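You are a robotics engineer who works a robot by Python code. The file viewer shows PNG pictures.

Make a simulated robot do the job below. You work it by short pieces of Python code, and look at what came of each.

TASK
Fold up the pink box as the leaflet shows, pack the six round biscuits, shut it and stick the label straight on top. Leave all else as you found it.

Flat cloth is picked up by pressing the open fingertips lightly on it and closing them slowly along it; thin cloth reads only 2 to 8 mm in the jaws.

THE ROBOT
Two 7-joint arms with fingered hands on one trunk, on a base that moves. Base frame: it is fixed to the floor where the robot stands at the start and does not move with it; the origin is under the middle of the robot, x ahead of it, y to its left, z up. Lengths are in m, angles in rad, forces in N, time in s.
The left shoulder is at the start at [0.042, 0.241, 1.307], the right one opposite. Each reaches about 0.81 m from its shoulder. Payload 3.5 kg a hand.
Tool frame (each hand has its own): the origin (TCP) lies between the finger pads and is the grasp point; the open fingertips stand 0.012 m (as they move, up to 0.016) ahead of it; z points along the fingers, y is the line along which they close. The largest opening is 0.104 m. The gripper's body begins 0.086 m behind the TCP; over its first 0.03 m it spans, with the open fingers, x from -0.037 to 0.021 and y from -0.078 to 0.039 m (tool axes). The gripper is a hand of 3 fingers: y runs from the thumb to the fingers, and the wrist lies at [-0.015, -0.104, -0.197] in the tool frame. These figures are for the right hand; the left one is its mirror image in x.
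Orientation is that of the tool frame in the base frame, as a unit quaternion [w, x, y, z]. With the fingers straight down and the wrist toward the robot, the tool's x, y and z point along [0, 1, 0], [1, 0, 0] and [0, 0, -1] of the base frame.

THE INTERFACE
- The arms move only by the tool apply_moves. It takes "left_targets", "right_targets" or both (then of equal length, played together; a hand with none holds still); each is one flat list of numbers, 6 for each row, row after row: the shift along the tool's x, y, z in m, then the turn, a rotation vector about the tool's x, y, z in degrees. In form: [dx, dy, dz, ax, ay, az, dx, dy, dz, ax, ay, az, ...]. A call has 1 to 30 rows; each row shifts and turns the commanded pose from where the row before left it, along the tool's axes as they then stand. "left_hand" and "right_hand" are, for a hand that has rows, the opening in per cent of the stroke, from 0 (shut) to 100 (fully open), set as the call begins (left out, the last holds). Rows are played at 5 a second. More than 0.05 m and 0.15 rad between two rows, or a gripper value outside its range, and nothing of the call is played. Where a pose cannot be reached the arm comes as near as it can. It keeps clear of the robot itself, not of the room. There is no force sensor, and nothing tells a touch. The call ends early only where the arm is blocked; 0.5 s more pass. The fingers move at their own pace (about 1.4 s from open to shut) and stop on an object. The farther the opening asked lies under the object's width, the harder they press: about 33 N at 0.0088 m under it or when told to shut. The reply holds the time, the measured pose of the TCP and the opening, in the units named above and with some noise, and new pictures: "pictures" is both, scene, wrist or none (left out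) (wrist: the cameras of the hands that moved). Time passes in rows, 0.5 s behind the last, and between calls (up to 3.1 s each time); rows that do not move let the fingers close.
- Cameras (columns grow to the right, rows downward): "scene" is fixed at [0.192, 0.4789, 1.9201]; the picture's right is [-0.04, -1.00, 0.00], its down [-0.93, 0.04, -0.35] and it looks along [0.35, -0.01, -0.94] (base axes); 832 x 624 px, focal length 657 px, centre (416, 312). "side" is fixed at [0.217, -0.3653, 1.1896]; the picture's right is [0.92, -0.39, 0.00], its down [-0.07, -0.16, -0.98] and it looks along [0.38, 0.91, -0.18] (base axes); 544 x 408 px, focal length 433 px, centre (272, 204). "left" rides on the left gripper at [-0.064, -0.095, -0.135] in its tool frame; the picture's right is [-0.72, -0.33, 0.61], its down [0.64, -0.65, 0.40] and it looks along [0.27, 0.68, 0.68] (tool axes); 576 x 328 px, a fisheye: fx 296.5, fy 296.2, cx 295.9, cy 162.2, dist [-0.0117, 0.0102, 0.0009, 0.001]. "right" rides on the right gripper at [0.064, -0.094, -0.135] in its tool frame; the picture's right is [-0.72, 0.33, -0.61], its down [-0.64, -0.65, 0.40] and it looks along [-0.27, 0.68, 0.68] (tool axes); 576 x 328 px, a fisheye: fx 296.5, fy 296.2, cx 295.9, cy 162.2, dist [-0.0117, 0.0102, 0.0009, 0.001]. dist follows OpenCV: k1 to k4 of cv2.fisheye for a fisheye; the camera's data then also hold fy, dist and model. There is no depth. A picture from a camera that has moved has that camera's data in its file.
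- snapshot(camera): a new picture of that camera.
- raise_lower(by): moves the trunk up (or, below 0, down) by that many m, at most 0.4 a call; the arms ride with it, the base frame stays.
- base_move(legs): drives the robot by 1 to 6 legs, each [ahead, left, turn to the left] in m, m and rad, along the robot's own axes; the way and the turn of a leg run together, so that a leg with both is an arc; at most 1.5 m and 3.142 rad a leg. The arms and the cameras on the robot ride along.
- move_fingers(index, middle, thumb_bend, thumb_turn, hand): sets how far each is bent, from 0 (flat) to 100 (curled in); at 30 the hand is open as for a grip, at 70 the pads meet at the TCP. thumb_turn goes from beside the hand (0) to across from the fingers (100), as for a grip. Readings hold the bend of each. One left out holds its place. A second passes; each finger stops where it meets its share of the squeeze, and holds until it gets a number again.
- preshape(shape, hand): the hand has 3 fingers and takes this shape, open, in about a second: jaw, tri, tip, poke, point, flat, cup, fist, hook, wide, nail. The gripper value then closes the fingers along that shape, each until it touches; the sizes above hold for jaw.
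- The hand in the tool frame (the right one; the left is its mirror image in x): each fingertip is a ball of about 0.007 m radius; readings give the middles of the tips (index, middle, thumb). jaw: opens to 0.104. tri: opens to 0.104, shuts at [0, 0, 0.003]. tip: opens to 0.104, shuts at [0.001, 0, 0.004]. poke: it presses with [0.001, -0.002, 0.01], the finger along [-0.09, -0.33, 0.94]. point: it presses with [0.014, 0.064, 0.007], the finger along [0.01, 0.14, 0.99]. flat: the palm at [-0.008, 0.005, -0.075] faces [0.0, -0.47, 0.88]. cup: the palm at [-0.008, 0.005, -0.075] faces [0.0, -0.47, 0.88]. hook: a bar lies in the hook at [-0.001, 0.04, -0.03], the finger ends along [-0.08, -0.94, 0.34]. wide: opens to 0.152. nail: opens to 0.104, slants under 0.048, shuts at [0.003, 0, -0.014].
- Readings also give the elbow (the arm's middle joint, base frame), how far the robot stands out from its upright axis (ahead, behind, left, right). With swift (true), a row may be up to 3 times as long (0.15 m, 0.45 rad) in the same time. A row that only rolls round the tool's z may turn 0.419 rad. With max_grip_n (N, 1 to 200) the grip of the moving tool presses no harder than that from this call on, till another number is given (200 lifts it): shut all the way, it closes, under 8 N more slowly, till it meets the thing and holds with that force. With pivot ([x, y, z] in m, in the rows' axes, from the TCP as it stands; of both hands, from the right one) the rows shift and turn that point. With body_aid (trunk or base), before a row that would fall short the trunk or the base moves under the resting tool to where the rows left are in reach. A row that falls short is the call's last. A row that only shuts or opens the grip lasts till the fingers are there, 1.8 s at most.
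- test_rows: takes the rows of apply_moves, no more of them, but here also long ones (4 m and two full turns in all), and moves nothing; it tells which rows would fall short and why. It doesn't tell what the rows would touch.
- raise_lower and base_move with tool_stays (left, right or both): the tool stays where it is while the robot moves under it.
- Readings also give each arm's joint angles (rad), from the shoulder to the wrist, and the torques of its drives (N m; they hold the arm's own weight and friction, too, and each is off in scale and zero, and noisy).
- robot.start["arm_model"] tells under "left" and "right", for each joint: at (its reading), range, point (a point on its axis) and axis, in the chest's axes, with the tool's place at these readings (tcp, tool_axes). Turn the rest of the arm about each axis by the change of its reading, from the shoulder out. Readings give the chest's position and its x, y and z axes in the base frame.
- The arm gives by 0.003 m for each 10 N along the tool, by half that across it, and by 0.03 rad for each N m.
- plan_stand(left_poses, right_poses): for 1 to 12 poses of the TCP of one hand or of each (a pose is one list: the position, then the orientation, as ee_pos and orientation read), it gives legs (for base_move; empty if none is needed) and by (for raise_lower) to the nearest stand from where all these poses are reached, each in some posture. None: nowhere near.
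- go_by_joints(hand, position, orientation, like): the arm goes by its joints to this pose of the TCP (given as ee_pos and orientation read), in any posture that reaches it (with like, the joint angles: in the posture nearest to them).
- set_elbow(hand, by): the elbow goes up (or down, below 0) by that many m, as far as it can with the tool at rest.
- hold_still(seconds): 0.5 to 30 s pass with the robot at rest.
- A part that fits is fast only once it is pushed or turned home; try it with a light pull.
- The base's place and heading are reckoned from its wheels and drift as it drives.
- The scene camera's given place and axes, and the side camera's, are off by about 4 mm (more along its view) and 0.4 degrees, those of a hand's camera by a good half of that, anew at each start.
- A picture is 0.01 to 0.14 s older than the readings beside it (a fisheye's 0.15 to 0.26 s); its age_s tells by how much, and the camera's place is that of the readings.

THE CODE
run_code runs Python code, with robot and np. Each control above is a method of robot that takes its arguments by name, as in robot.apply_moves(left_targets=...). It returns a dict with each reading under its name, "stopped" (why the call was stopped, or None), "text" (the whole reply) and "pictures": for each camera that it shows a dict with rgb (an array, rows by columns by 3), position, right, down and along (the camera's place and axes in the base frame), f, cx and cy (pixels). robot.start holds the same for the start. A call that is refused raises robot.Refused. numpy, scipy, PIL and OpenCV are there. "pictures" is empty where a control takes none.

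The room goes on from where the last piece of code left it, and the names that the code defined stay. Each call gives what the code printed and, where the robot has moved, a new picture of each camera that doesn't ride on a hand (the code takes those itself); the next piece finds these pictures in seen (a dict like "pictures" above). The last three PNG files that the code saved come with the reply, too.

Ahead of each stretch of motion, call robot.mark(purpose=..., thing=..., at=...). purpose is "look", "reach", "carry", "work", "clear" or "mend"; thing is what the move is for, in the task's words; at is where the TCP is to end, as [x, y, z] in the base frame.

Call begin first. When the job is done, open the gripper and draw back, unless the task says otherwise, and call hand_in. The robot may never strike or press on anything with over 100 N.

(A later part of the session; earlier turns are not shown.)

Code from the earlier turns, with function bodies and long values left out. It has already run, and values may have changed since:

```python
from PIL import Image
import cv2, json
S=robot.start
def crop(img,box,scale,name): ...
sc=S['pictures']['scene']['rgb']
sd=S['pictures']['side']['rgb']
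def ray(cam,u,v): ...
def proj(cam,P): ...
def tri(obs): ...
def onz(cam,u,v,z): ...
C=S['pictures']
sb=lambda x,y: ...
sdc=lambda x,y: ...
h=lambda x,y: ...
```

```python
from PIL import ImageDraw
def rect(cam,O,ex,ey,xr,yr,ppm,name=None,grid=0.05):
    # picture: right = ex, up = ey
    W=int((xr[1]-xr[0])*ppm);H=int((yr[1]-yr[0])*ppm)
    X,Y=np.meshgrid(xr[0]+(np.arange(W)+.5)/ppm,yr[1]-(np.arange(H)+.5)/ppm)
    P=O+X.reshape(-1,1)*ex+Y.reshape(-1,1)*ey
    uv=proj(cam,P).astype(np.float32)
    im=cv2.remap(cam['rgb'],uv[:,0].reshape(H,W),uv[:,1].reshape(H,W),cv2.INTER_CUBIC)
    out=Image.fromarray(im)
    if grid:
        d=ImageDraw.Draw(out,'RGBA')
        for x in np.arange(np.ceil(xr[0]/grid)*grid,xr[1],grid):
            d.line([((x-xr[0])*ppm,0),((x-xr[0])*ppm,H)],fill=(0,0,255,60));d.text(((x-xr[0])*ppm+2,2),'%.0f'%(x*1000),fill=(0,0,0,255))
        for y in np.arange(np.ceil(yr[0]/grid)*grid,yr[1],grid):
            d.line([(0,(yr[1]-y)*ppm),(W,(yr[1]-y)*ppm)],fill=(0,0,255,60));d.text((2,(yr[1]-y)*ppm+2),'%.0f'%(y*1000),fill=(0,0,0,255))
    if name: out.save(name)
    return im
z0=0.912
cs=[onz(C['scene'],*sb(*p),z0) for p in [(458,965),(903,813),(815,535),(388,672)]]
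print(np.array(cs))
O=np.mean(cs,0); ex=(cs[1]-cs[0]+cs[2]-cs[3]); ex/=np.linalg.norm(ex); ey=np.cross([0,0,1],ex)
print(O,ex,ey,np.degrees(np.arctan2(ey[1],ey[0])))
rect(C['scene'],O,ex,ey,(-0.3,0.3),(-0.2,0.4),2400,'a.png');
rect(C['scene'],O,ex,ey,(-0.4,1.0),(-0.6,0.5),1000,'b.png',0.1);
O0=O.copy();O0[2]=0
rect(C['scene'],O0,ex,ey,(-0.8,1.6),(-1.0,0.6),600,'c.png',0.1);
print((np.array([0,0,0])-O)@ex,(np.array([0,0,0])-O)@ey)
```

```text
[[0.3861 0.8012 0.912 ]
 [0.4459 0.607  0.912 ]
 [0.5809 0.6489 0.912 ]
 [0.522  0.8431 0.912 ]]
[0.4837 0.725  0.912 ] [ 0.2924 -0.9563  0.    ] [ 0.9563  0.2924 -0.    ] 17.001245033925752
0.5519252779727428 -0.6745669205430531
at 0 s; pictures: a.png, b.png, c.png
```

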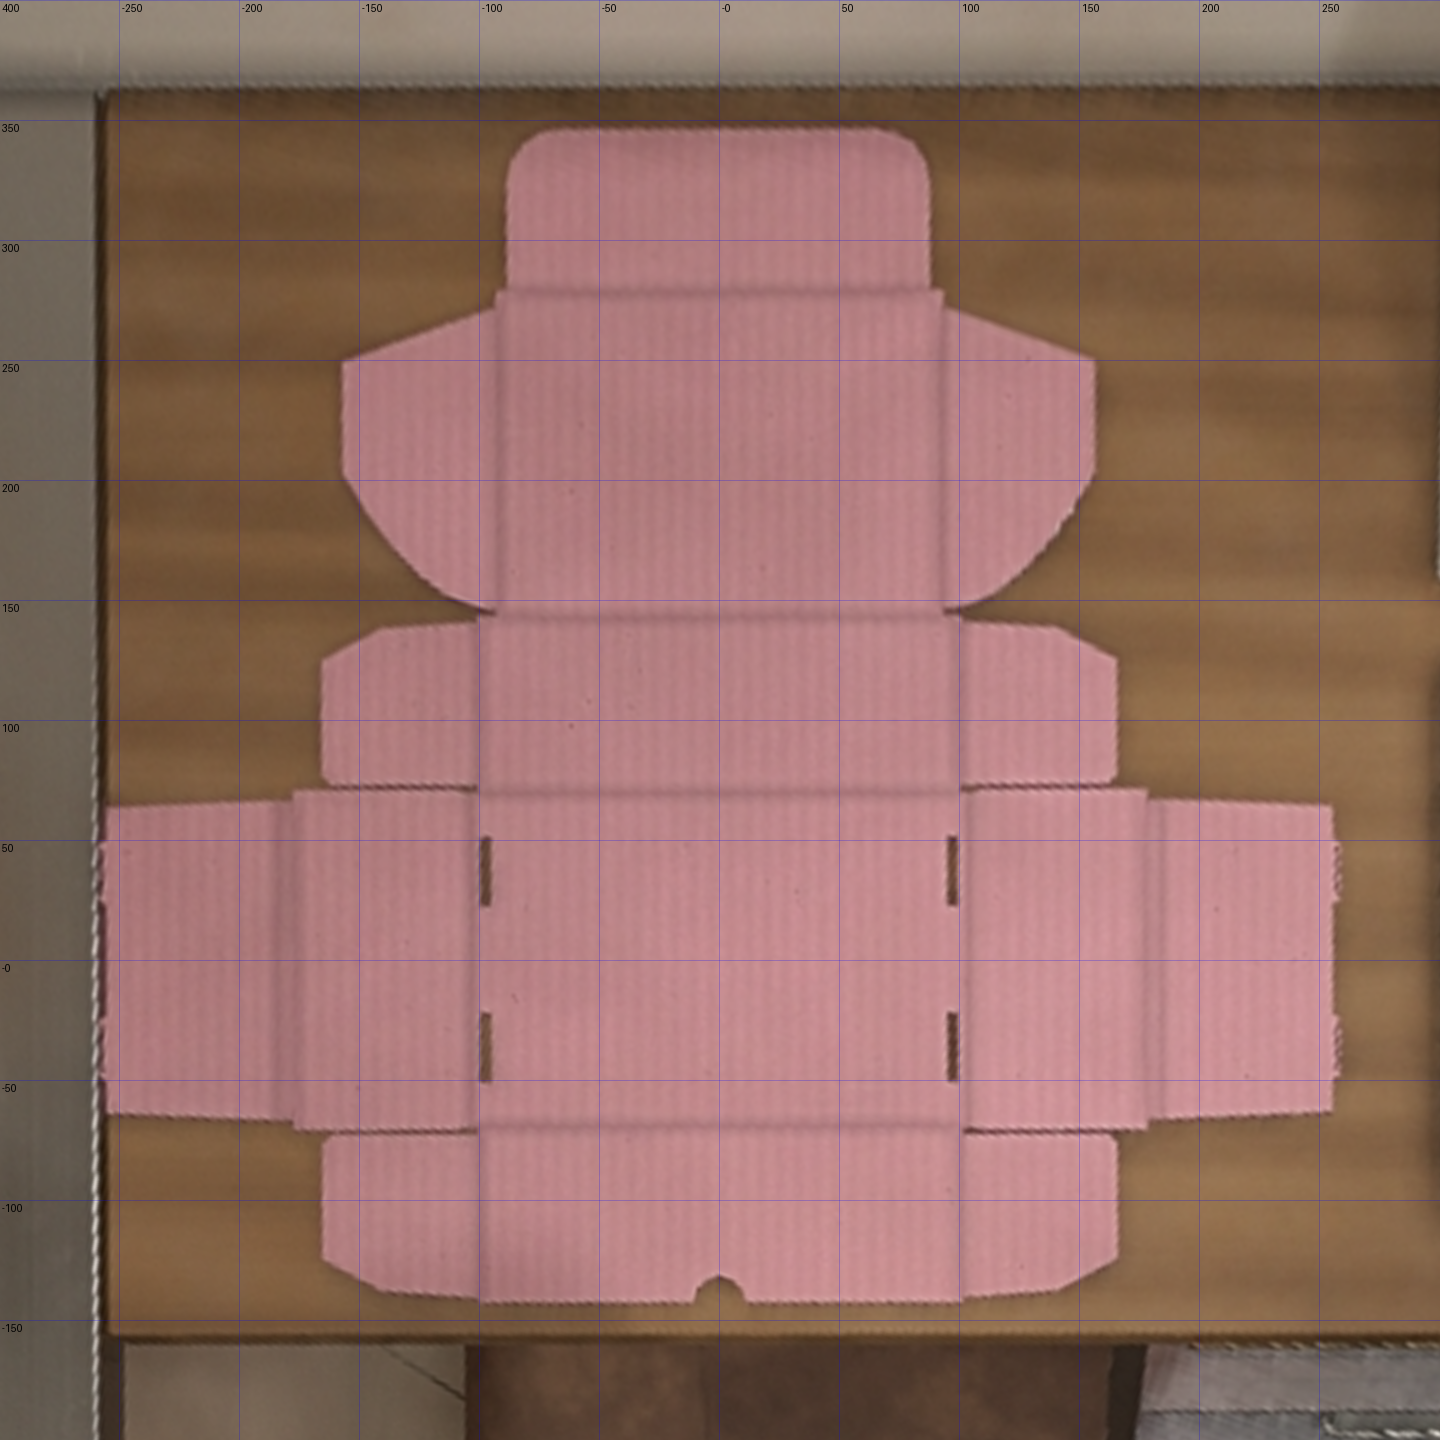

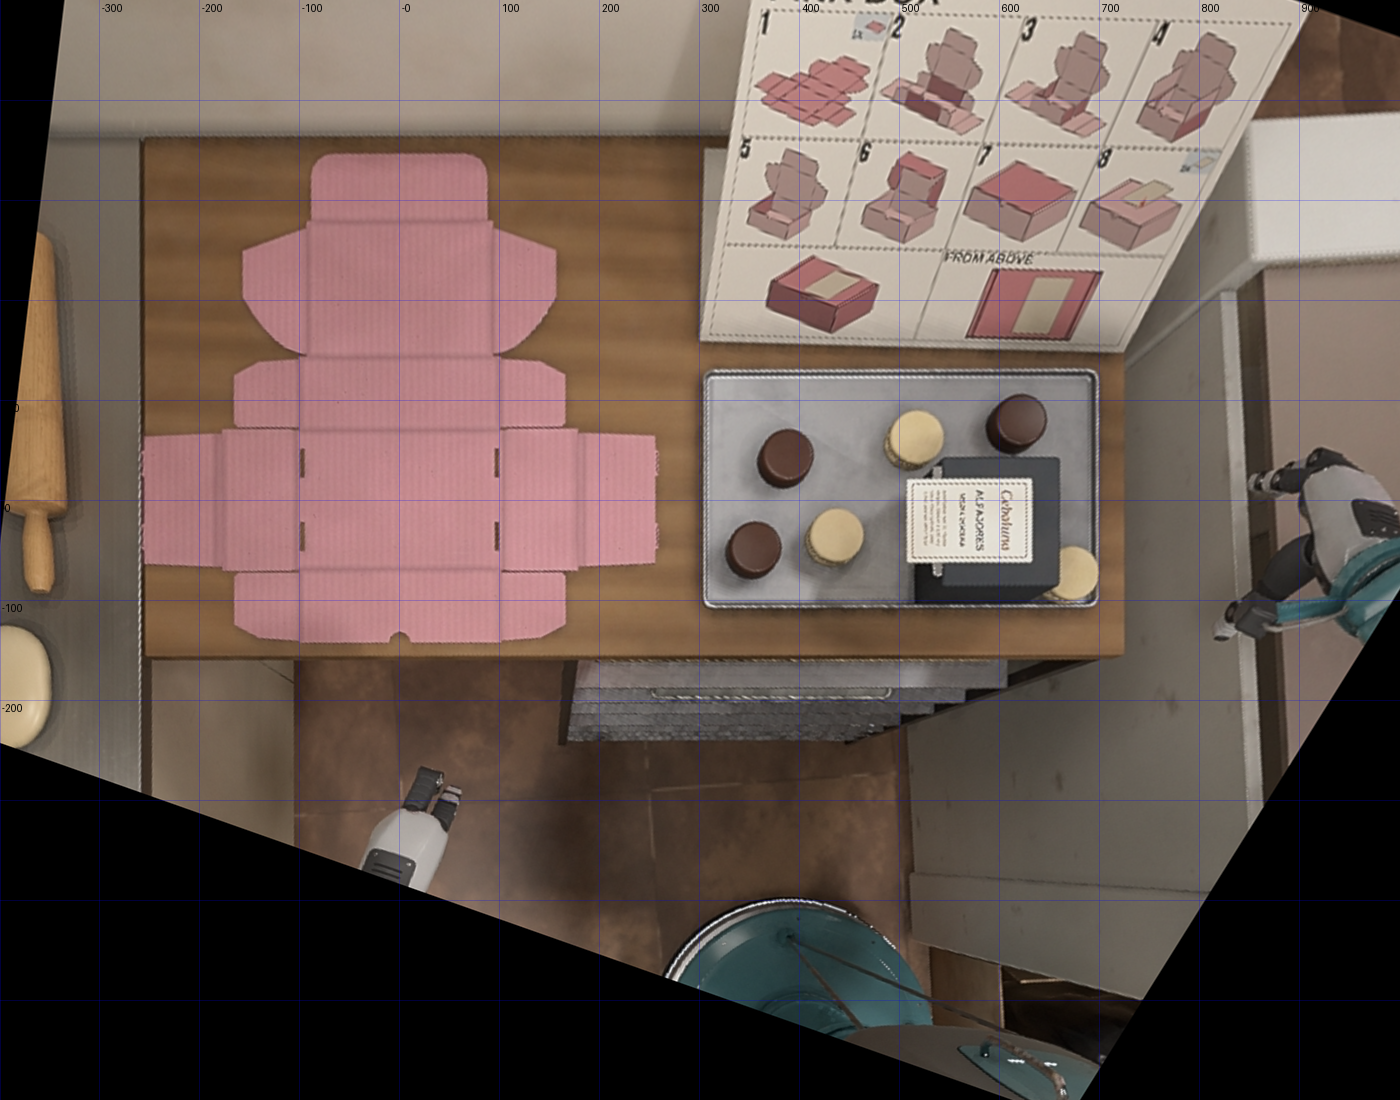

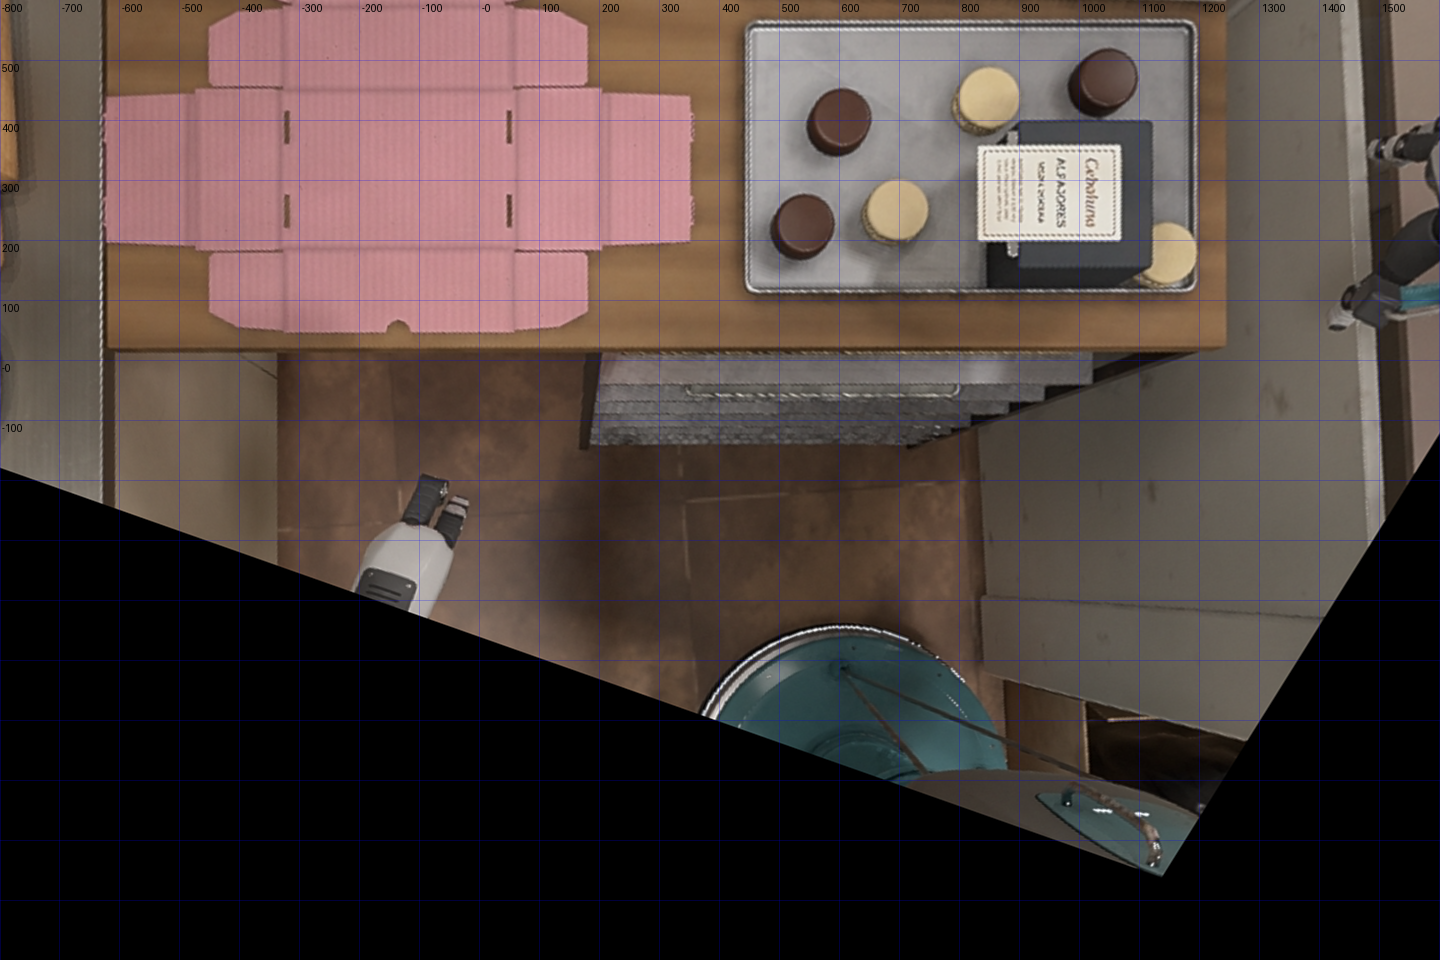

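```python
ims=[robot.snapshot(camera='side')['pictures']['side']['rgb'].astype(float) for _ in range(4)]
av=np.mean(ims,0).astype(np.uint8)
crop(av,(280,0,544,200),5.5,'a.png')
crop(av,(0,60,130,200),8,'b.png')
def toT(p): 
    d=np.array(p)-O; return np.array([d@ex,d@ey,d[2]])
def fromT(p): return O+p[0]*ex+p[1]*ey+np.array([0,0,p[2]])
# label corners, biscuits
a45=lambda x,y:(400+x/4.5-.5,170+y/4.5-.5)
b5=lambda x,y:(230+x/5-.5,230+y/5-.5)
for s_,d_,r_ in [((642,424),(545,62),(155,190)),((945,322),(828,136),(370,302)),((1042,515),(668,190),(296,454)),((733,617),(388,103),(53,325))]:
    p,e=tri([(C['scene'],*a45(*s_)),(C['side'],*b5(*d_)),(C['right'],*h(*r_))]);print('label',toT(p),e)
for s_,d_,r_ in [((330,708),(208,148),None),((527,612),(368,192),(40,272)),((322,462),None,(66,122)),((622,320),None,(258,197)),((850,200),(1003,258),(425,262)),((1152,507),(862,436),(415,548))]:
    ob=[(C['scene'],*a45(*s_))]
    if d_: ob.append((C['side'],*b5(*d_)))
    if r_: ob.append((C['right'],*h(*r_)))
    p,e=tri(ob);print('bisc',toT(p),e)
print(toT(S['left_ee_pos']),toT(S['right_ee_pos']),toT(C['side']['position']))
for nm,o in [('mixer bowl',[(C['side'],153,152)]),]:
    print(toT(onz(C['side'],143,200,0.91)),toT(onz(C['side'],68,199,0.91)),toT(onz(C['side'],83,219,0.91)))
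```

```text
label [ 0.4755 -0.0108  0.079 ] [0.0037, 0.0035, 0.0017]
label [ 0.5903 -0.0095  0.0789] [0.004, 0.0031, 0.0022]
label [ 0.5899 -0.087   0.0781] [0.0044, 0.0033, 0.0025]
label [ 0.4753 -0.0872  0.079 ] [0.0045, 0.0041, 0.0026]
bisc [ 0.3482 -0.057   0.025 ] [0.0042, 0.0042]
bisc [ 0.4263 -0.0466  0.0262] [0.0044, 0.0045, 0.0012]
bisc [0.38   0.0322 0.0328] [0.0008, 0.0008]
bisc [0.5039 0.0481 0.0341] [0.0011, 0.0011]
bisc [0.6055 0.0696 0.0237] [0.0036, 0.0016, 0.0029]
bisc [ 0.6552 -0.0827  0.0235] [0.0045, 0.003, 0.0018]
[ 0.0452 -0.3589  0.1919] [ 0.6909 -0.125   0.2173] [ 0.9647 -0.5739  0.2776]
[-0.5994  0.0902 -0.002 ] [-0.8068 -0.1229 -0.002 ] [-0.3906 -0.1913 -0.002 ]
at 0 s; pictures: a.png, b.png
```

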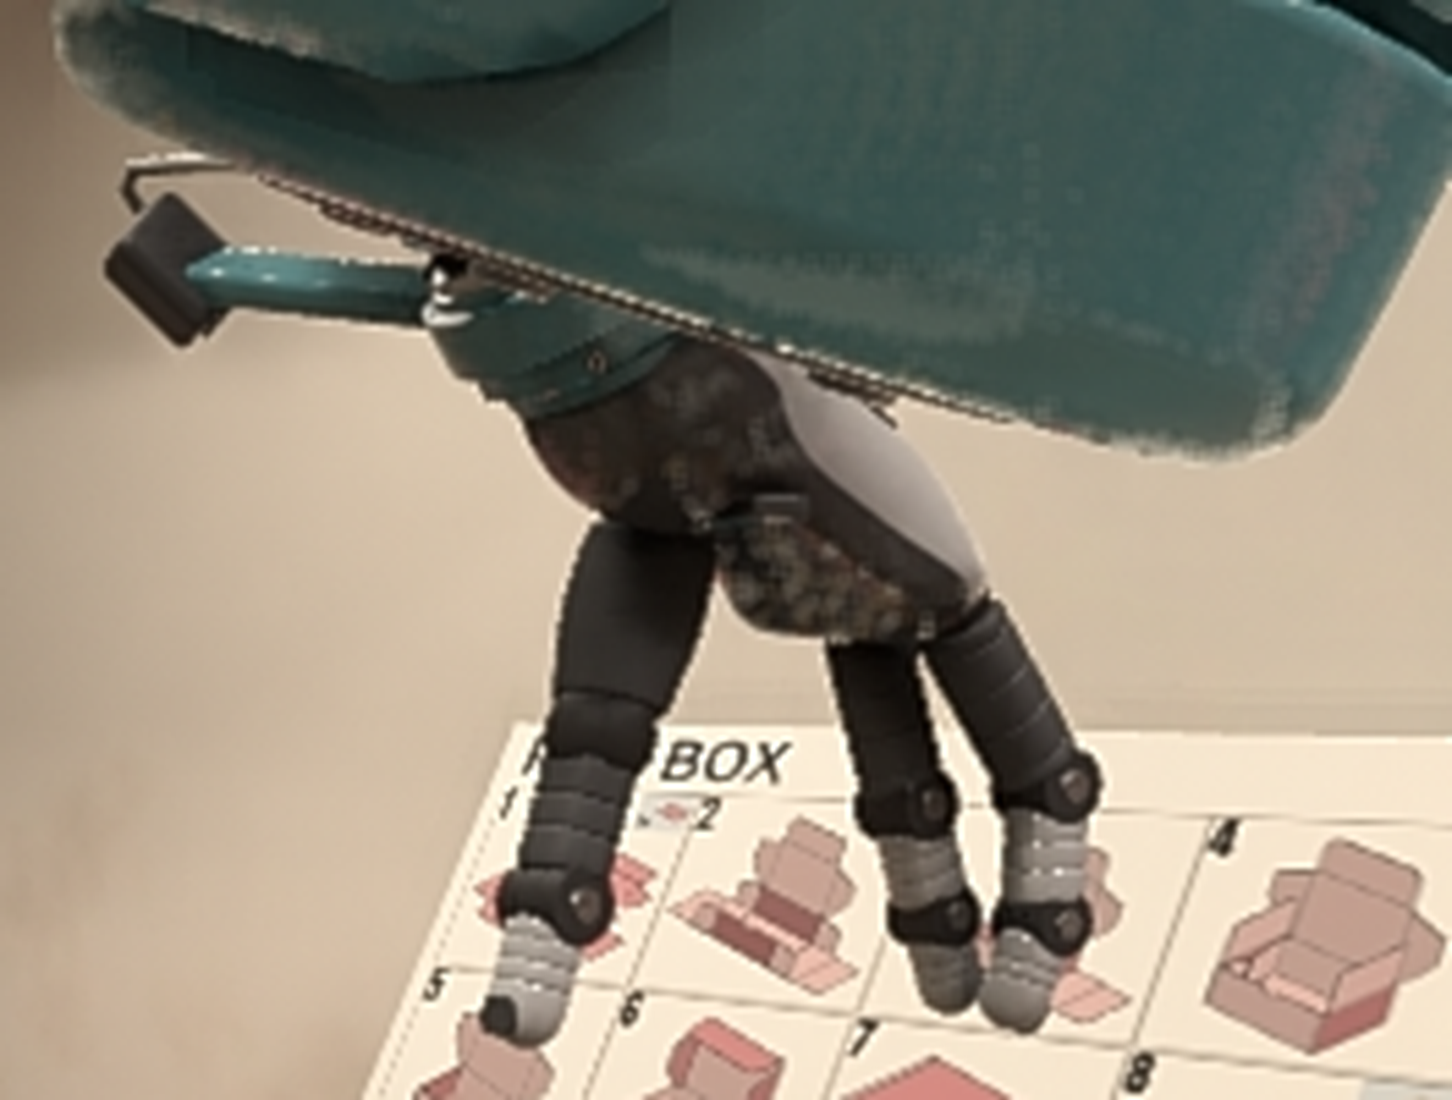

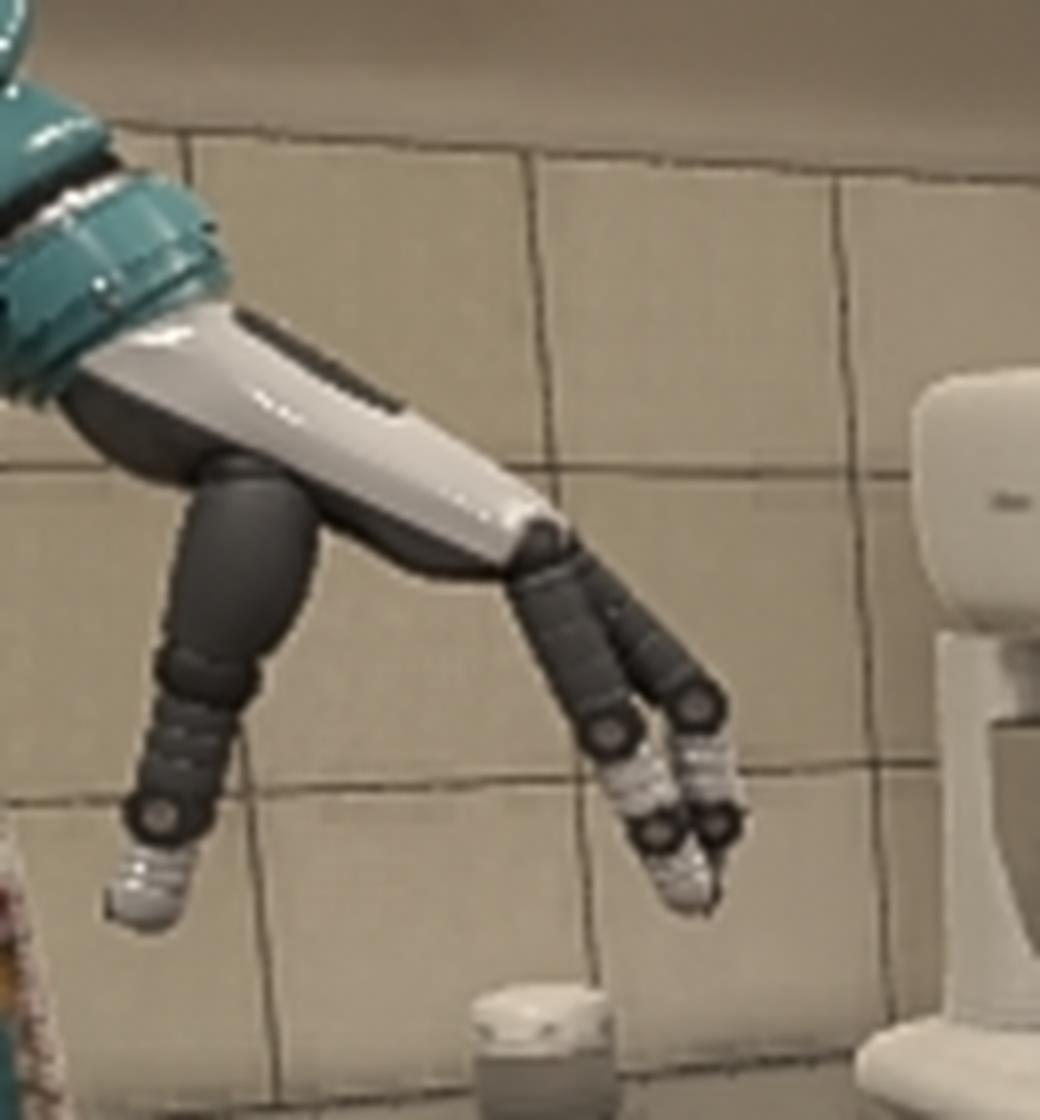

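```python
lib=r'''
import numpy as np, cv2
from PIL import Image, ImageDraw
from scipy.spatial.transform import Rotation as Rot, Slerp
from scipy.optimize import least_squares
AM=robot.start['arm_model']
def q2R(q): return Rot.from_quat([q[1],q[2],q[3],q[0]]).as_matrix()
def R2q(R):
    q=Rot.from_matrix(R).as_quat(); return [float(q[3]),float(q[0]),float(q[1]),float(q[2])]
def rv(v): return Rot.from_rotvec(v).as_matrix()
def Rx(a): return rv([np.radians(a),0,0])
def Ry(a): return rv([0,np.radians(a),0])
def Rz(a): return rv([0,0,np.radians(a)])
RD=np.array([[-1.,0,0],[0,1,0],[0,0,-1]])
def ori(yaw,pitch=0,roll=0):
    # table frame. yaw ccw; pitch>0: fingers swing toward tool +y (wrist lower); roll about tool y
    return Rz(yaw)@RD@Rx(-pitch)@Ry(roll)
def fk(hand,q):
    m=AM[hand];R=np.eye(3);t=np.zeros(3);pts=[];axs=[]
    for i in range(7):
        p=R@np.array(m['point'][i])+t;a=R@np.array(m['axis'][i]);a/=np.linalg.norm(a)
        pts.append(p);axs.append(a)
        Ri=rv(a*(q[i]-m['at'][i]));R=Ri@R;t=Ri@(t-p)+p
    return R@np.array(m['tcp'])+t,R@np.array(m['tool_axes']).T,np.array(pts),np.array(axs)
def ik(hand,p,R,q0,it=80):
    rg=np.array(AM[hand]['range']);q=np.array(q0,float);mid=rg.mean(1);hw=(rg[:,1]-rg[:,0])/2
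    for k in range(it):
        pp,RR,pts,axs=fk(hand,q)
        e=np.r_[p-pp,0.3*Rot.from_matrix(R@RR.T).as_rotvec()]
        J=np.vstack([np.cross(axs,pp-pts).T,0.3*axs.T])
        Ji=J.T@np.linalg.inv(J@J.T+1e-4*np.eye(6))
        g=-((q-mid)/hw)**5*0.15 if k<it-10 else np.zeros(7)
        dq=Ji@e+(np.eye(7)-Ji@J)@g
        dq*=min(1,0.3/(np.abs(dq).max()+1e-9))
        q=np.clip(q+dq,rg[:,0]+0.02,rg[:,1]-0.02)
    return q,np.linalg.norm(e)
'''
exec(lib)
open('lib1.py','w').write(lib)
chR=np.array(S['chest axes']).T; chP=np.array(S['chest position'])
def T2chest(p,R,stand,dz=0):
    # stand (X,Y) facing +Y
    B=np.array([[0,1,0],[-1,0,0],[0,0,1.]])
    pb=B@(np.array(p)-[stand[0],stand[1],0])+[0,0,0.912-dz]
    return chR.T@(pb-chP),chR.T@B@R
tests={'right':[((0.04,-0.14,0.01),ori(0)),((0.04,-0.14,0.01),ori(30)),((0.17,0.11,0.0),ori(90)),((0.06,0.13,0.0),ori(90,20)),((0.17,0.11,0.0),ori(-90,-40)),((0.26,0,0.0),ori(90)),((0.08,0,0.17),ori(90)),((0.1,0.07,0.2),ori(90,30)),((0,0.05,0.28),ori(45,20)),((0.65,-0.08,0.02),ori(0)),((0.6,0.07,0.02),ori(0)),((-0.06,0.03,0.02),ori(0))],
'left':[((-0.04,-0.02,0.01),ori(-90)),((-0.04,-0.02,0.01),ori(-60)),((-0.17,0.11,0.0),ori(-90)),((-0.26,0,0.0),ori(-90)),((-0.17,-0.07,0.0),ori(0)),((-0.08,0,0.17),ori(-90)),((-0.1,0.07,0.2),ori(-90,30)),((0.06,0,0.0),ori(-90))]}
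for stand in [(0.05,-0.50),(0.05,-0.45),(0.12,-0.45)]:
    print(stand)
    for hd in tests:
        for p,R in tests[hd]:
            pc,Rc=T2chest(p,R,stand)
            q0=[0.6,0.7,-0.3,1.5,-1.5,0.5,-1.0] if hd=='right' else [0.6,0.7,0.3,1.5,1.5,-0.5,1.0]
            q,e=ik(hd,pc,Rc,AM[hd]['at'])
            print(' ',hd,p,'err %.3f'%e,q.round(2),fk(hd,q)[2][3].round(2))
```

```text
(0.05, -0.5)
  right (0.04, -0.14, 0.01) err 0.000 [ 1.5   0.07 -2.13  1.97 -2.52  1.45 -0.94] [ 0.32 -0.24 -0.04]
  right (0.04, -0.14, 0.01) err 0.000 [ 1.28  0.36 -1.9   2.04 -2.75  1.21 -1.67] [ 0.3  -0.32 -0.09]
  right (0.17, 0.11, 0.0) err 0.573 [ 1.22  0.12 -1.02  0.35 -1.48  1.24 -2.98] [ 0.31 -0.25 -0.09]
  right (0.06, 0.13, 0.0) err 0.593 [ 1.08  0.02 -0.77  0.44 -1.41  1.18 -2.95] [ 0.3  -0.23 -0.12]
  right (0.17, 0.11, 0.0) err 0.002 [ 1.31 -0.03 -1.46  0.2  -1.7   1.26 -1.35] [ 0.31 -0.2  -0.07]
  right (0.26, 0, 0.0) err 0.501 [ 1.05  0.42 -0.91  0.75 -1.55  1.34 -2.98] [ 0.28 -0.34 -0.13]
  right (0.08, 0, 0.17) err 0.270 [ 1.31  0.32 -1.09  1.28 -1.56  1.34 -2.98] [ 0.31 -0.31 -0.06]
  right (0.1, 0.07, 0.2) err 0.523 [ 1.4   0.06 -0.49  0.24 -1.46  1.49 -2.98] [ 0.32 -0.24 -0.03]
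  right (0, 0.05, 0.28) err 0.000 [ 1.86  0.39 -1.76  1.66 -2.04  0.62 -2.31] [ 0.3  -0.33  0.08]
  right (0.65, -0.08, 0.02) err 0.162 [ 0.04  1.29 -0.2   1.28 -1.55  0.66 -2.98] [ 0.05 -0.53 -0.09]
  right (0.6, 0.07, 0.02) err 0.185 [ 1.04  0.91 -1.03  0.67 -1.56  0.73 -2.98] [ 0.2  -0.46 -0.09]
  right (-0.06, 0.03, 0.02) err 0.000 [ 1.39 -0.24 -1.92  0.97 -2.3   1.09 -1.59] [ 0.3  -0.14 -0.06]
  left (-0.04, -0.02, 0.01) err 0.000 [ 0.88  0.44 -0.94  1.32  1.4  -1.23 -1.  ] [ 0.25  0.35 -0.17]
  left (-0.04, -0.02, 0.01) err 0.000 [ 0.69  0.47 -0.81  1.61  0.97 -1.12 -0.34] [ 0.21  0.36 -0.2 ]
  left (-0.17, 0.11, 0.0) err 0.039 [ 1.25  0.18 -0.73  0.15  1.41 -1.39 -1.81] [ 0.31  0.27 -0.08]
  left (-0.26, 0, 0.0) err 0.000 [ 0.9   0.68 -0.79  0.95  1.63 -1.43 -1.57] [ 0.23  0.41 -0.14]
  left (-0.17, -0.07, 0.0) err 0.000 [ 0.15  0.49 -0.39  2.07  0.17 -1.37  0.56] [ 0.09  0.37 -0.26]
  left (-0.08, 0, 0.17) err 0.030 [-1.13  2.55  0.92  1.44  2.61 -0.83 -1.24] [0.26 0.39 0.1 ]
  left (-0.1, 0.07, 0.2) err 0.000 [ 1.18  0.4  -0.59  0.79  1.87 -1.56 -1.37] [ 0.29  0.34 -0.09]
  left (0.06, 0, 0.0) err 0.000 [ 0.98  0.14 -1.02  1.03  1.33 -1.15 -0.98] [ 0.28  0.26 -0.16]
(0.05, -0.45)
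  right (0.04, -0.14, 0.01) err 0.000 [ 1.52 -0.02 -2.2   2.08 -2.5   1.55 -0.76] [ 0.32 -0.21 -0.03]
  right (0.04, -0.14, 0.01) err 0.000 [ 1.29  0.31 -2.    2.17 -2.82  1.33 -1.51] [ 0.3  -0.31 -0.09]
  right (0.17, 0.11, 0.0) err 0.526 [ 1.24  0.07 -0.98  0.21 -1.5   1.26 -2.98] [ 0.31 -0.24 -0.08]
  right (0.06, 0.13, 0.0) err 0.576 [ 1.18 -0.08 -0.73  0.09 -1.4   1.22 -2.98] [ 0.31 -0.2  -0.09]
  right (0.17, 0.11, 0.0) err 0.000 [ 1.29  0.33 -1.56  0.98 -1.74  1.27 -0.91] [ 0.3  -0.31 -0.08]
  right (0.26, 0, 0.0) err 0.424 [ 0.87  0.65 -0.91  1.27 -1.56  1.27 -2.98] [ 0.23 -0.4  -0.15]
  right (0.08, 0, 0.17) err 0.212 [ 1.28  0.46 -1.15  1.6  -1.56  1.27 -2.98] [ 0.29 -0.35 -0.07]
  right (0.1, 0.07, 0.2) err 0.386 [ 1.03  0.22 -0.41  1.09 -1.55  1.49 -2.98] [ 0.29 -0.29 -0.13]
  right (0, 0.05, 0.28) err 0.000 [ 1.81  0.46 -1.66  1.88 -2.19  0.78 -2.16] [ 0.3  -0.35  0.06]
  right (0.65, -0.08, 0.02) err 0.218 [ 1.29  1.61 -1.86  1.42 -1.05  0.34 -2.98] [ 0.03 -0.54 -0.01]
  right (0.6, 0.07, 0.02) err 0.109 [ 0.94  1.16 -1.16  1.08 -1.57  0.6  -2.98] [ 0.14 -0.51 -0.08]
  right (-0.06, 0.03, 0.02) err 0.000 [ 1.43 -0.19 -1.95  1.24 -2.35  1.21 -1.4 ] [ 0.31 -0.16 -0.05]
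  left (-0.04, -0.02, 0.01) err 0.000 [ 0.77  0.54 -0.93  1.59  1.34 -1.21 -0.86] [ 0.22  0.37 -0.18]
  left (-0.04, -0.02, 0.01) err 0.000 [ 0.56  0.54 -0.78  1.83  0.88 -1.16 -0.24] [ 0.18  0.38 -0.22]
  left (-0.17, 0.11, 0.0) err 0.000 [ 1.1   0.33 -0.77  0.53  1.47 -1.4  -1.63] [ 0.29  0.32 -0.12]
  left (-0.26, 0, 0.0) err 0.000 [ 0.72  0.84 -0.73  1.29  1.66 -1.36 -1.44] [ 0.18  0.45 -0.15]
  left (-0.17, -0.07, 0.0) err 0.000 [-0.05  0.43 -0.29  2.24  0.1  -1.39  0.49] [ 0.03  0.36 -0.28]
  left (-0.08, 0, 0.17) err 0.002 [-1.13  2.45  0.94  1.71  2.43 -0.74 -1.06] [0.25 0.42 0.09]
  left (-0.1, 0.07, 0.2) err 0.000 [ 0.98  0.56 -0.56  1.22  1.92 -1.47 -1.19] [ 0.25  0.39 -0.13]
  left (0.06, 0, 0.0) err 0.000 [ 0.87  0.25 -1.03  1.35  1.23 -1.16 -0.79] [ 0.26  0.29 -0.18]
(0.12, -0.45)
  right (0.04, -0.14, 0.01) err 0.000 [ 1.46 -0.2  -2.12  1.86 -2.42  1.55 -0.84] [ 0.31 -0.16 -0.05]
  right (0.04, -0.14, 0.01) err 0.000 [ 1.39  0.03 -2.05  1.98 -2.69  1.3  -1.38] [ 0.31 -0.22 -0.07]
  right (0.17, 0.11, 0.0) err 0.520 [ 1.21  0.01 -1.04  0.35 -1.52  1.17 -2.98] [ 0.31 -0.22 -0.09]
  right (0.06, 0.13, 0.0) err 0.539 [ 1.14 -0.16 -0.75  0.17 -1.41  1.11 -2.98] [ 0.3  -0.17 -0.1 ]
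  right (0.17, 0.11, 0.0) err 0.000 [ 1.3   0.14 -1.59  0.85 -1.74  1.27 -0.85] [ 0.31 -0.26 -0.08]
  right (0.26, 0, 0.0) err 0.369 [ 0.95  0.59 -1.1   1.36 -1.56  1.13 -2.98] [ 0.24 -0.39 -0.14]
  right (0.08, 0, 0.17) err 0.187 [ 1.37  0.29 -1.29  1.49 -1.56  1.17 -2.98] [ 0.31 -0.3  -0.05]
  right (0.1, 0.07, 0.2) err 0.371 [ 1.06  0.13 -0.54  1.07 -1.55  1.35 -2.98] [ 0.3  -0.26 -0.12]
  right (0, 0.05, 0.28) err 0.000 [ 1.85  0.23 -1.71  1.71 -2.22  0.78 -2.06] [ 0.31 -0.28  0.08]
  right (0.65, -0.08, 0.02) err 0.000 [ 0.1   1.68 -0.79  1.74 -2.    0.19 -2.63] [ 0.04 -0.54  0.01]
  right (0.6, 0.07, 0.02) err 0.000 [ 1.26  1.2  -1.67  1.37 -1.85  0.48 -2.79] [ 0.15 -0.51 -0.04]
  right (-0.06, 0.03, 0.02) err 0.042 [ 1.3  -0.38 -1.85  0.84 -2.39  1.2  -1.57] [ 0.28 -0.1  -0.08]
  left (-0.04, -0.02, 0.01) err 0.000 [ 0.72  0.68 -0.85  1.6   1.45 -1.24 -1.  ] [ 0.2   0.41 -0.17]
  left (-0.04, -0.02, 0.01) err 0.000 [ 0.49  0.69 -0.66  1.84  1.04 -1.13 -0.39] [ 0.15  0.42 -0.21]
  left (-0.17, 0.11, 0.0) err 0.007 [ 1.25  0.29 -0.68  0.08  1.4  -1.46 -1.96] [ 0.31  0.31 -0.07]
  left (-0.26, 0, 0.0) err 0.000 [ 0.76  0.88 -0.72  1.08  1.72 -1.45 -1.65] [ 0.18  0.46 -0.13]
  left (-0.17, -0.07, 0.0) err 0.000 [-0.14  0.57 -0.09  2.21  0.3  -1.28  0.41] [ 0.01  0.4  -0.26]
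  left (-0.08, 0, 0.17) err 0.000 [-1.1   2.3   0.89  1.69  2.48 -0.85 -1.23] [0.22 0.45 0.08]
  left (-0.1, 0.07, 0.2) err 0.000 [ 1.02  0.65 -0.56  1.08  2.01 -1.59 -1.32] [ 0.24  0.41 -0.11]
  left (0.06, 0, 0.0) err 0.000 [ 0.82  0.42 -0.96  1.44  1.31 -1.2  -0.88] [ 0.24  0.34 -0.18]
at 0 s; pictures: none, as the robot has not moved
```

```python
lib2=r'''
# table frame T -> base frame
TF={'O':O.copy(),'R':np.c_[ex,ey,[0,0,1.]]}
def toT(p): return (np.array(p)-TF['O'])@TF['R']
def fromT(p): return TF['O']+np.array(p)@TF['R'].T
CMD={h_:(np.array(S[h_+'_ee_pos']),q2R(S[h_+'_orientation'])) for h_ in ('left','right')}
LAST=dict(S)
def cmdT(h_): return toT(CMD[h_][0]),TF['R'].T@CMD[h_][1]
def measT(h_,r=None):
    r=r or LAST
    return toT(r[h_+'_ee_pos']),TF['R'].T@q2R(r[h_+'_orientation'])
def tipsT(h_,r=None):
    r=r or LAST
    p,R=measT(h_,r); return p+np.array(r[h_+'_fingertips'])@R.T
def upd(r):
    for k,v in r.items():
        if k not in('pictures',): LAST[k]=v
    return r
def sync(h_,n=6):
    ps=[];qs=[]
    for i in range(n):
        r=upd(robot.snapshot(camera=h_));ps.append(r[h_+'_ee_pos']);qs.append(q2R(r[h_+'_orientation']))
    CMD[h_]=(np.mean(ps,0),Rot.from_matrix(np.array(qs)).mean().as_matrix())
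def seg(a,b,step=0.03,ang=7.5,n=None,ease=False):
    (p0,R0),(p1,R1)=a,b;p0=np.array(p0,float);p1=np.array(p1,float)
    w=Rot.from_matrix(R0.T@R1).as_rotvec()
    if n is None: n=max(1,int(np.ceil(max(np.linalg.norm(p1-p0)/step,np.degrees(np.linalg.norm(w))/ang)-1e-9)))
    ts=np.arange(1,n+1)/n
    return [(p0+(p1-p0)*t,R0@rv(w*t)) for t in ts]
def path(h_,wps,step=0.03,ang=7.5,start=None):
    cur=start or cmdT(h_);out=[]
    for w in wps:
        st=w[2] if len(w)>2 else step
        out+=seg(cur,(w[0],w[1]),st,ang);cur=out[-1]
    return out
def smooth(h_,wps,step=0.035,ang=7.5,n=None,start=None):
    # flowing path through waypoints (pchip), even pace
    from scipy.interpolate import PchipInterpolator
    P=[start or cmdT(h_)]+[(np.array(w[0],float),w[1]) for w in wps]
    d=[0]
    for a,b in zip(P[:-1],P[1:]):
        d.append(d[-1]+max(np.linalg.norm(a[0]-b[0])/step,np.degrees(Rot.from_matrix(a[1].T@b[1]).magnitude())/ang,1e-3))
    f=PchipInterpolator(d,np.array([a[0] for a in P]));s=Slerp(d,Rot.from_matrix(np.array([a[1] for a in P])))
    n=n or int(np.ceil(d[-1]))
    ts=np.minimum(np.arange(1,n+1)/n*d[-1],d[-1])
    return [(f(t),s(t).as_matrix()) for t in ts]
def rows_of(h_,poses,start=None):
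    p0,R0=start or CMD[h_];rows=[]
    for p,R in poses:
        p=fromT(p);R=TF['R']@R
        rows+=list(R0.T@(p-p0))+list(np.degrees(Rot.from_matrix(R0.T@R).as_rotvec()));p0,R0=p,R
    return [float(x) for x in rows],(p0,R0)
def report(hs=('left','right')):
    for h_ in hs:
        p,R=measT(h_);pc,Rc=cmdT(h_)
        print(h_,'tcp',(p*1000).round(1),'err',((p-pc)*1000).round(1),'rot',np.degrees(Rot.from_matrix(R@Rc.T).as_rotvec()).round(1),'w',LAST[h_+'_grip_width'],LAST[h_+'_shape'],LAST[h_+'_bend'])
        print('   tips',(tipsT(h_)*1000).round(1).tolist(),'q',np.round(LAST[h_+'_joint angles'],2).tolist(),'elb',(toT(LAST[h_+'_elbow'])*1000).round().tolist())
def go(left=None,right=None,test=False,quiet=False,**kw):
    ps={k:list(v) for k,v in (('left',left),('right',right)) if v}
    n=max(len(v) for v in ps.values())
    for v in ps.values(): v+=[v[-1]]*(n-len(v))
    if test:
        args={}
        for k,v in ps.items():
            idx=sorted(set(np.linspace(0,n-1,min(n,30)).round().astype(int)))
            args[k+'_targets']=rows_of(k,[v[i] for i in idx])[0]
        r=robot.test_rows(**args);print(r['text'][:1500]);return r
    nch=int(np.ceil(n/30));sz=int(np.ceil(n/nch))
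    for i in range(0,n,sz):
        args=dict(kw);ends={}
        for k,v in ps.items(): args[k+'_targets'],ends[k]=rows_of(k,v[i:i+sz])
        r=upd(robot.apply_moves(**args))
        CMD.update(ends)
        if r['stopped']:
            print('STOPPED',r['stopped']);print(r['text'][:600]);break
    if not quiet: report(tuple(ps))
    return r
'''
exec(lib2);open('lib2.py','w').write(lib2)
r=robot.snapshot(camera='left');print(r.keys());print(r['text'][:600])
Rb=lambda yaw,pitch=0: TF['R'].T@Rz(-90)@ori(yaw,pitch)   # orientation relative to the robot at start
pl=smooth('left',[(toT([0.27,0.47,1.115]),Rb(-22)),(toT([0.36,0.27,1.115]),Rb(-55))],step=0.04)
print(len(pl));go(left=pl,test=True);
```

```text
dict_keys(['stopped', 'text', 'taken', 'pictures'])
taken
10
every row is in reach
left fingertips at the last pose, as now bent (base frame): [[0.388, 0.219, 1.111], [0.403, 0.228, 1.11], [0.326, 0.318, 1.112]]
at 0 s; pictures: scene, side
```

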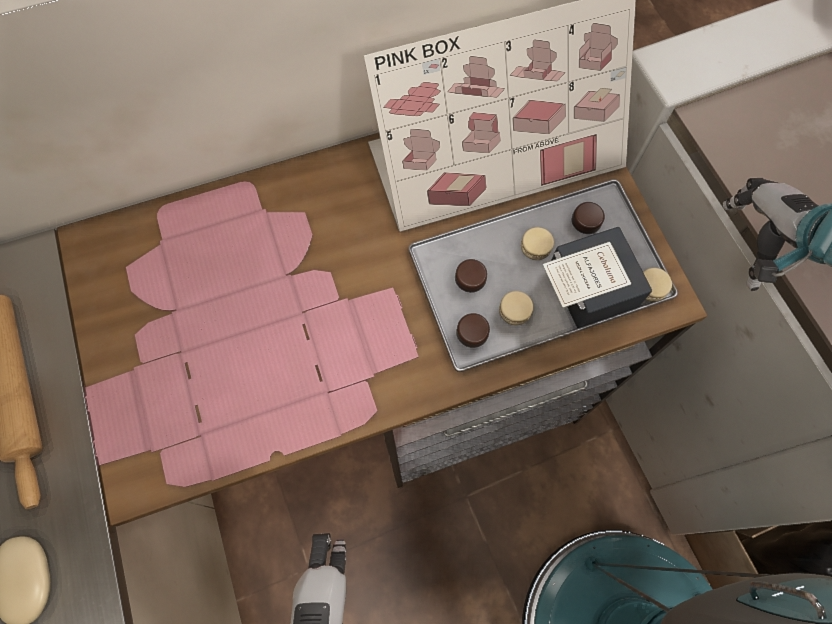

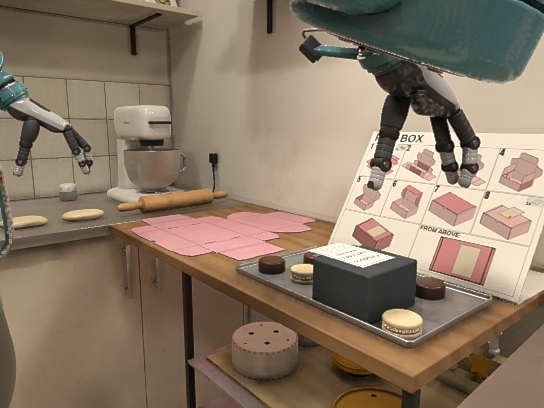

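```python
def snap(cam,n=4):
    cs=[robot.snapshot(camera=cam)['pictures'][cam] for _ in range(n)]
    c=dict(cs[-1]);c['rgb']=np.mean([x['rgb'] for x in cs],0).round().astype(np.uint8)
    c['position']=np.mean([x['position'] for x in cs],0)
    R=Rot.from_matrix(np.array([np.c_[x['right'],x['down'],x['along']] for x in cs])).mean().as_matrix()
    c['right'],c['down'],c['along']=R.T
    c['sd']=np.std([x['position'] for x in cs],0)
    return c
P0={k:snap(k,6) for k in ('scene','side','left','right')}
print(P0['left']['sd'],P0['right']['sd'])
robot.mark(purpose='reach',thing='pink box',at=[0.36,0.27,1.115])
go(left=pl)
tgt=fromT([0.06,-0.47,0])[:2];th=np.radians(17.0)+0.002
V=np.array([[np.sin(th)/th,-(1-np.cos(th))/th],[(1-np.cos(th))/th,np.sin(th)/th]])
al=np.linalg.solve(V,tgt);print(tgt,al)
print(LAST['stands out'])
```

```text
[0. 0. 0.] [0. 0. 0.]
left tcp [ 397.2 -252.5  200.7] err [-1.8 -1.1 -2.3] rot [-0.1  0.1  0.2] w 0.1035 jaw [30.0, 30.0, 30.0, 97.0]
   tips [[454.7, -240.2, 198.2], [448.9, -223.7, 195.4], [341.1, -270.3, 198.4]] q [-0.54, 1.7, 0.56, 2.27, 1.78, -0.84, -0.25] elb [65.0, -429.0, 426.0]
[0.0518 0.5302] [0.1306 0.5186]
[0.642, 0.24, 0.607, 0.303]
at 3 s; pictures: scene, side
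```

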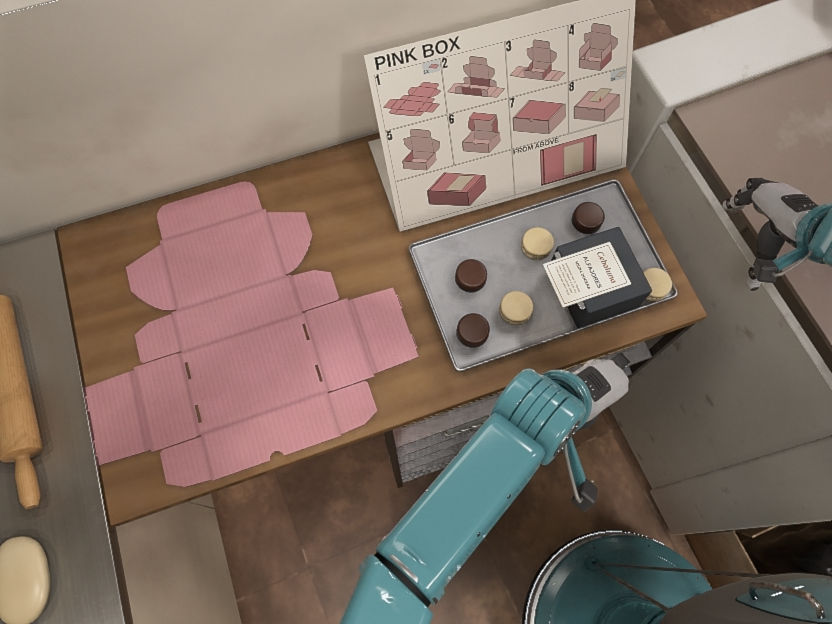

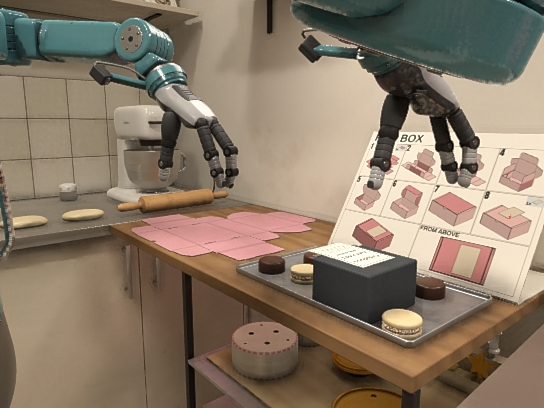

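```python
P1={k:snap(k,4) for k in ('scene','side','left','right')};R1=dict(LAST)
crop(P1['left']['rgb'],(0,0,576,328),2.5,'a.png')
robot.mark(purpose='reach',thing='pink box',at=[float(x) for x in fromT([-0.21,-0.11,0.2])])
r=upd(robot.base_move(legs=[[float(al[0]),float(al[1]),float(th)]]))
print(r['text'])
P2={k:snap(k,4) for k in ('scene','side','left','right')};R2=dict(LAST)
crop(P2['left']['rgb'],(0,0,576,328),2.5,'b.png')
crop(P2['right']['rgb'],(0,0,576,328),2.5,'c.png')
```

```text
clock: 6.1
left_ee_pos: [0.3204, 0.8961, 1.1116]
left_orientation: [0.0, 0.899, 0.437, -0.002]
left_grip_width: 0.1035
left_shape: jaw
left_bend: [30.0, 30.0, 30.0, 97.0]
left_fingertips: [[-0.0063, 0.0585, 0.0024], [0.0112, 0.0581, 0.0051], [0.0005, -0.0588, 0.0024]]
left_joint angles: [-0.539, 1.702, 0.564, 2.274, 1.777, -0.841, -0.248]
left_joint torques: [6.11, 7.48, 5.8, -0.37, 0.23, 0.54, 0.05]
left_elbow: [-0.0089, 1.0773, 1.3359]
right_ee_pos: [0.5893, 0.7216, 1.1294]
right_orientation: [0.0, 0.598, 0.802, 0.0]
right_grip_width: 0.1035
right_shape: jaw
right_bend: [30.0, 30.0, 30.0, 97.0]
right_fingertips: [[0.0053, 0.0579, 0.0029], [-0.0109, 0.0586, 0.0045], [-0.0004, -0.0592, 0.0011]]
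right_joint angles: [1.445, 0.056, -1.227, 1.335, -2.436, 1.581, -2.018]
right_joint torques: [14.56, -1.43, 5.52, 1.79, -0.39, -0.28, -0.07]
right_elbow: [0.4465, 0.409, 1.2566]
trunk travel left (down, up): [-0.401, 0.353]
robot x, y, heading: [0.0573, 0.5359, 0.292]
stands out: [0.643, 0.24, 0.607, 0.303]
chest position: [0.0756, 0.5401, 1.3069]
chest axes: [[0.9561, 0.2864, -0.0611], [-0.287, 0.9579, -0.0004], [0.0584, 0.0179, 0.9981]]
at 6 s; pictures: scene, side, a.png, b.png, c.png
```

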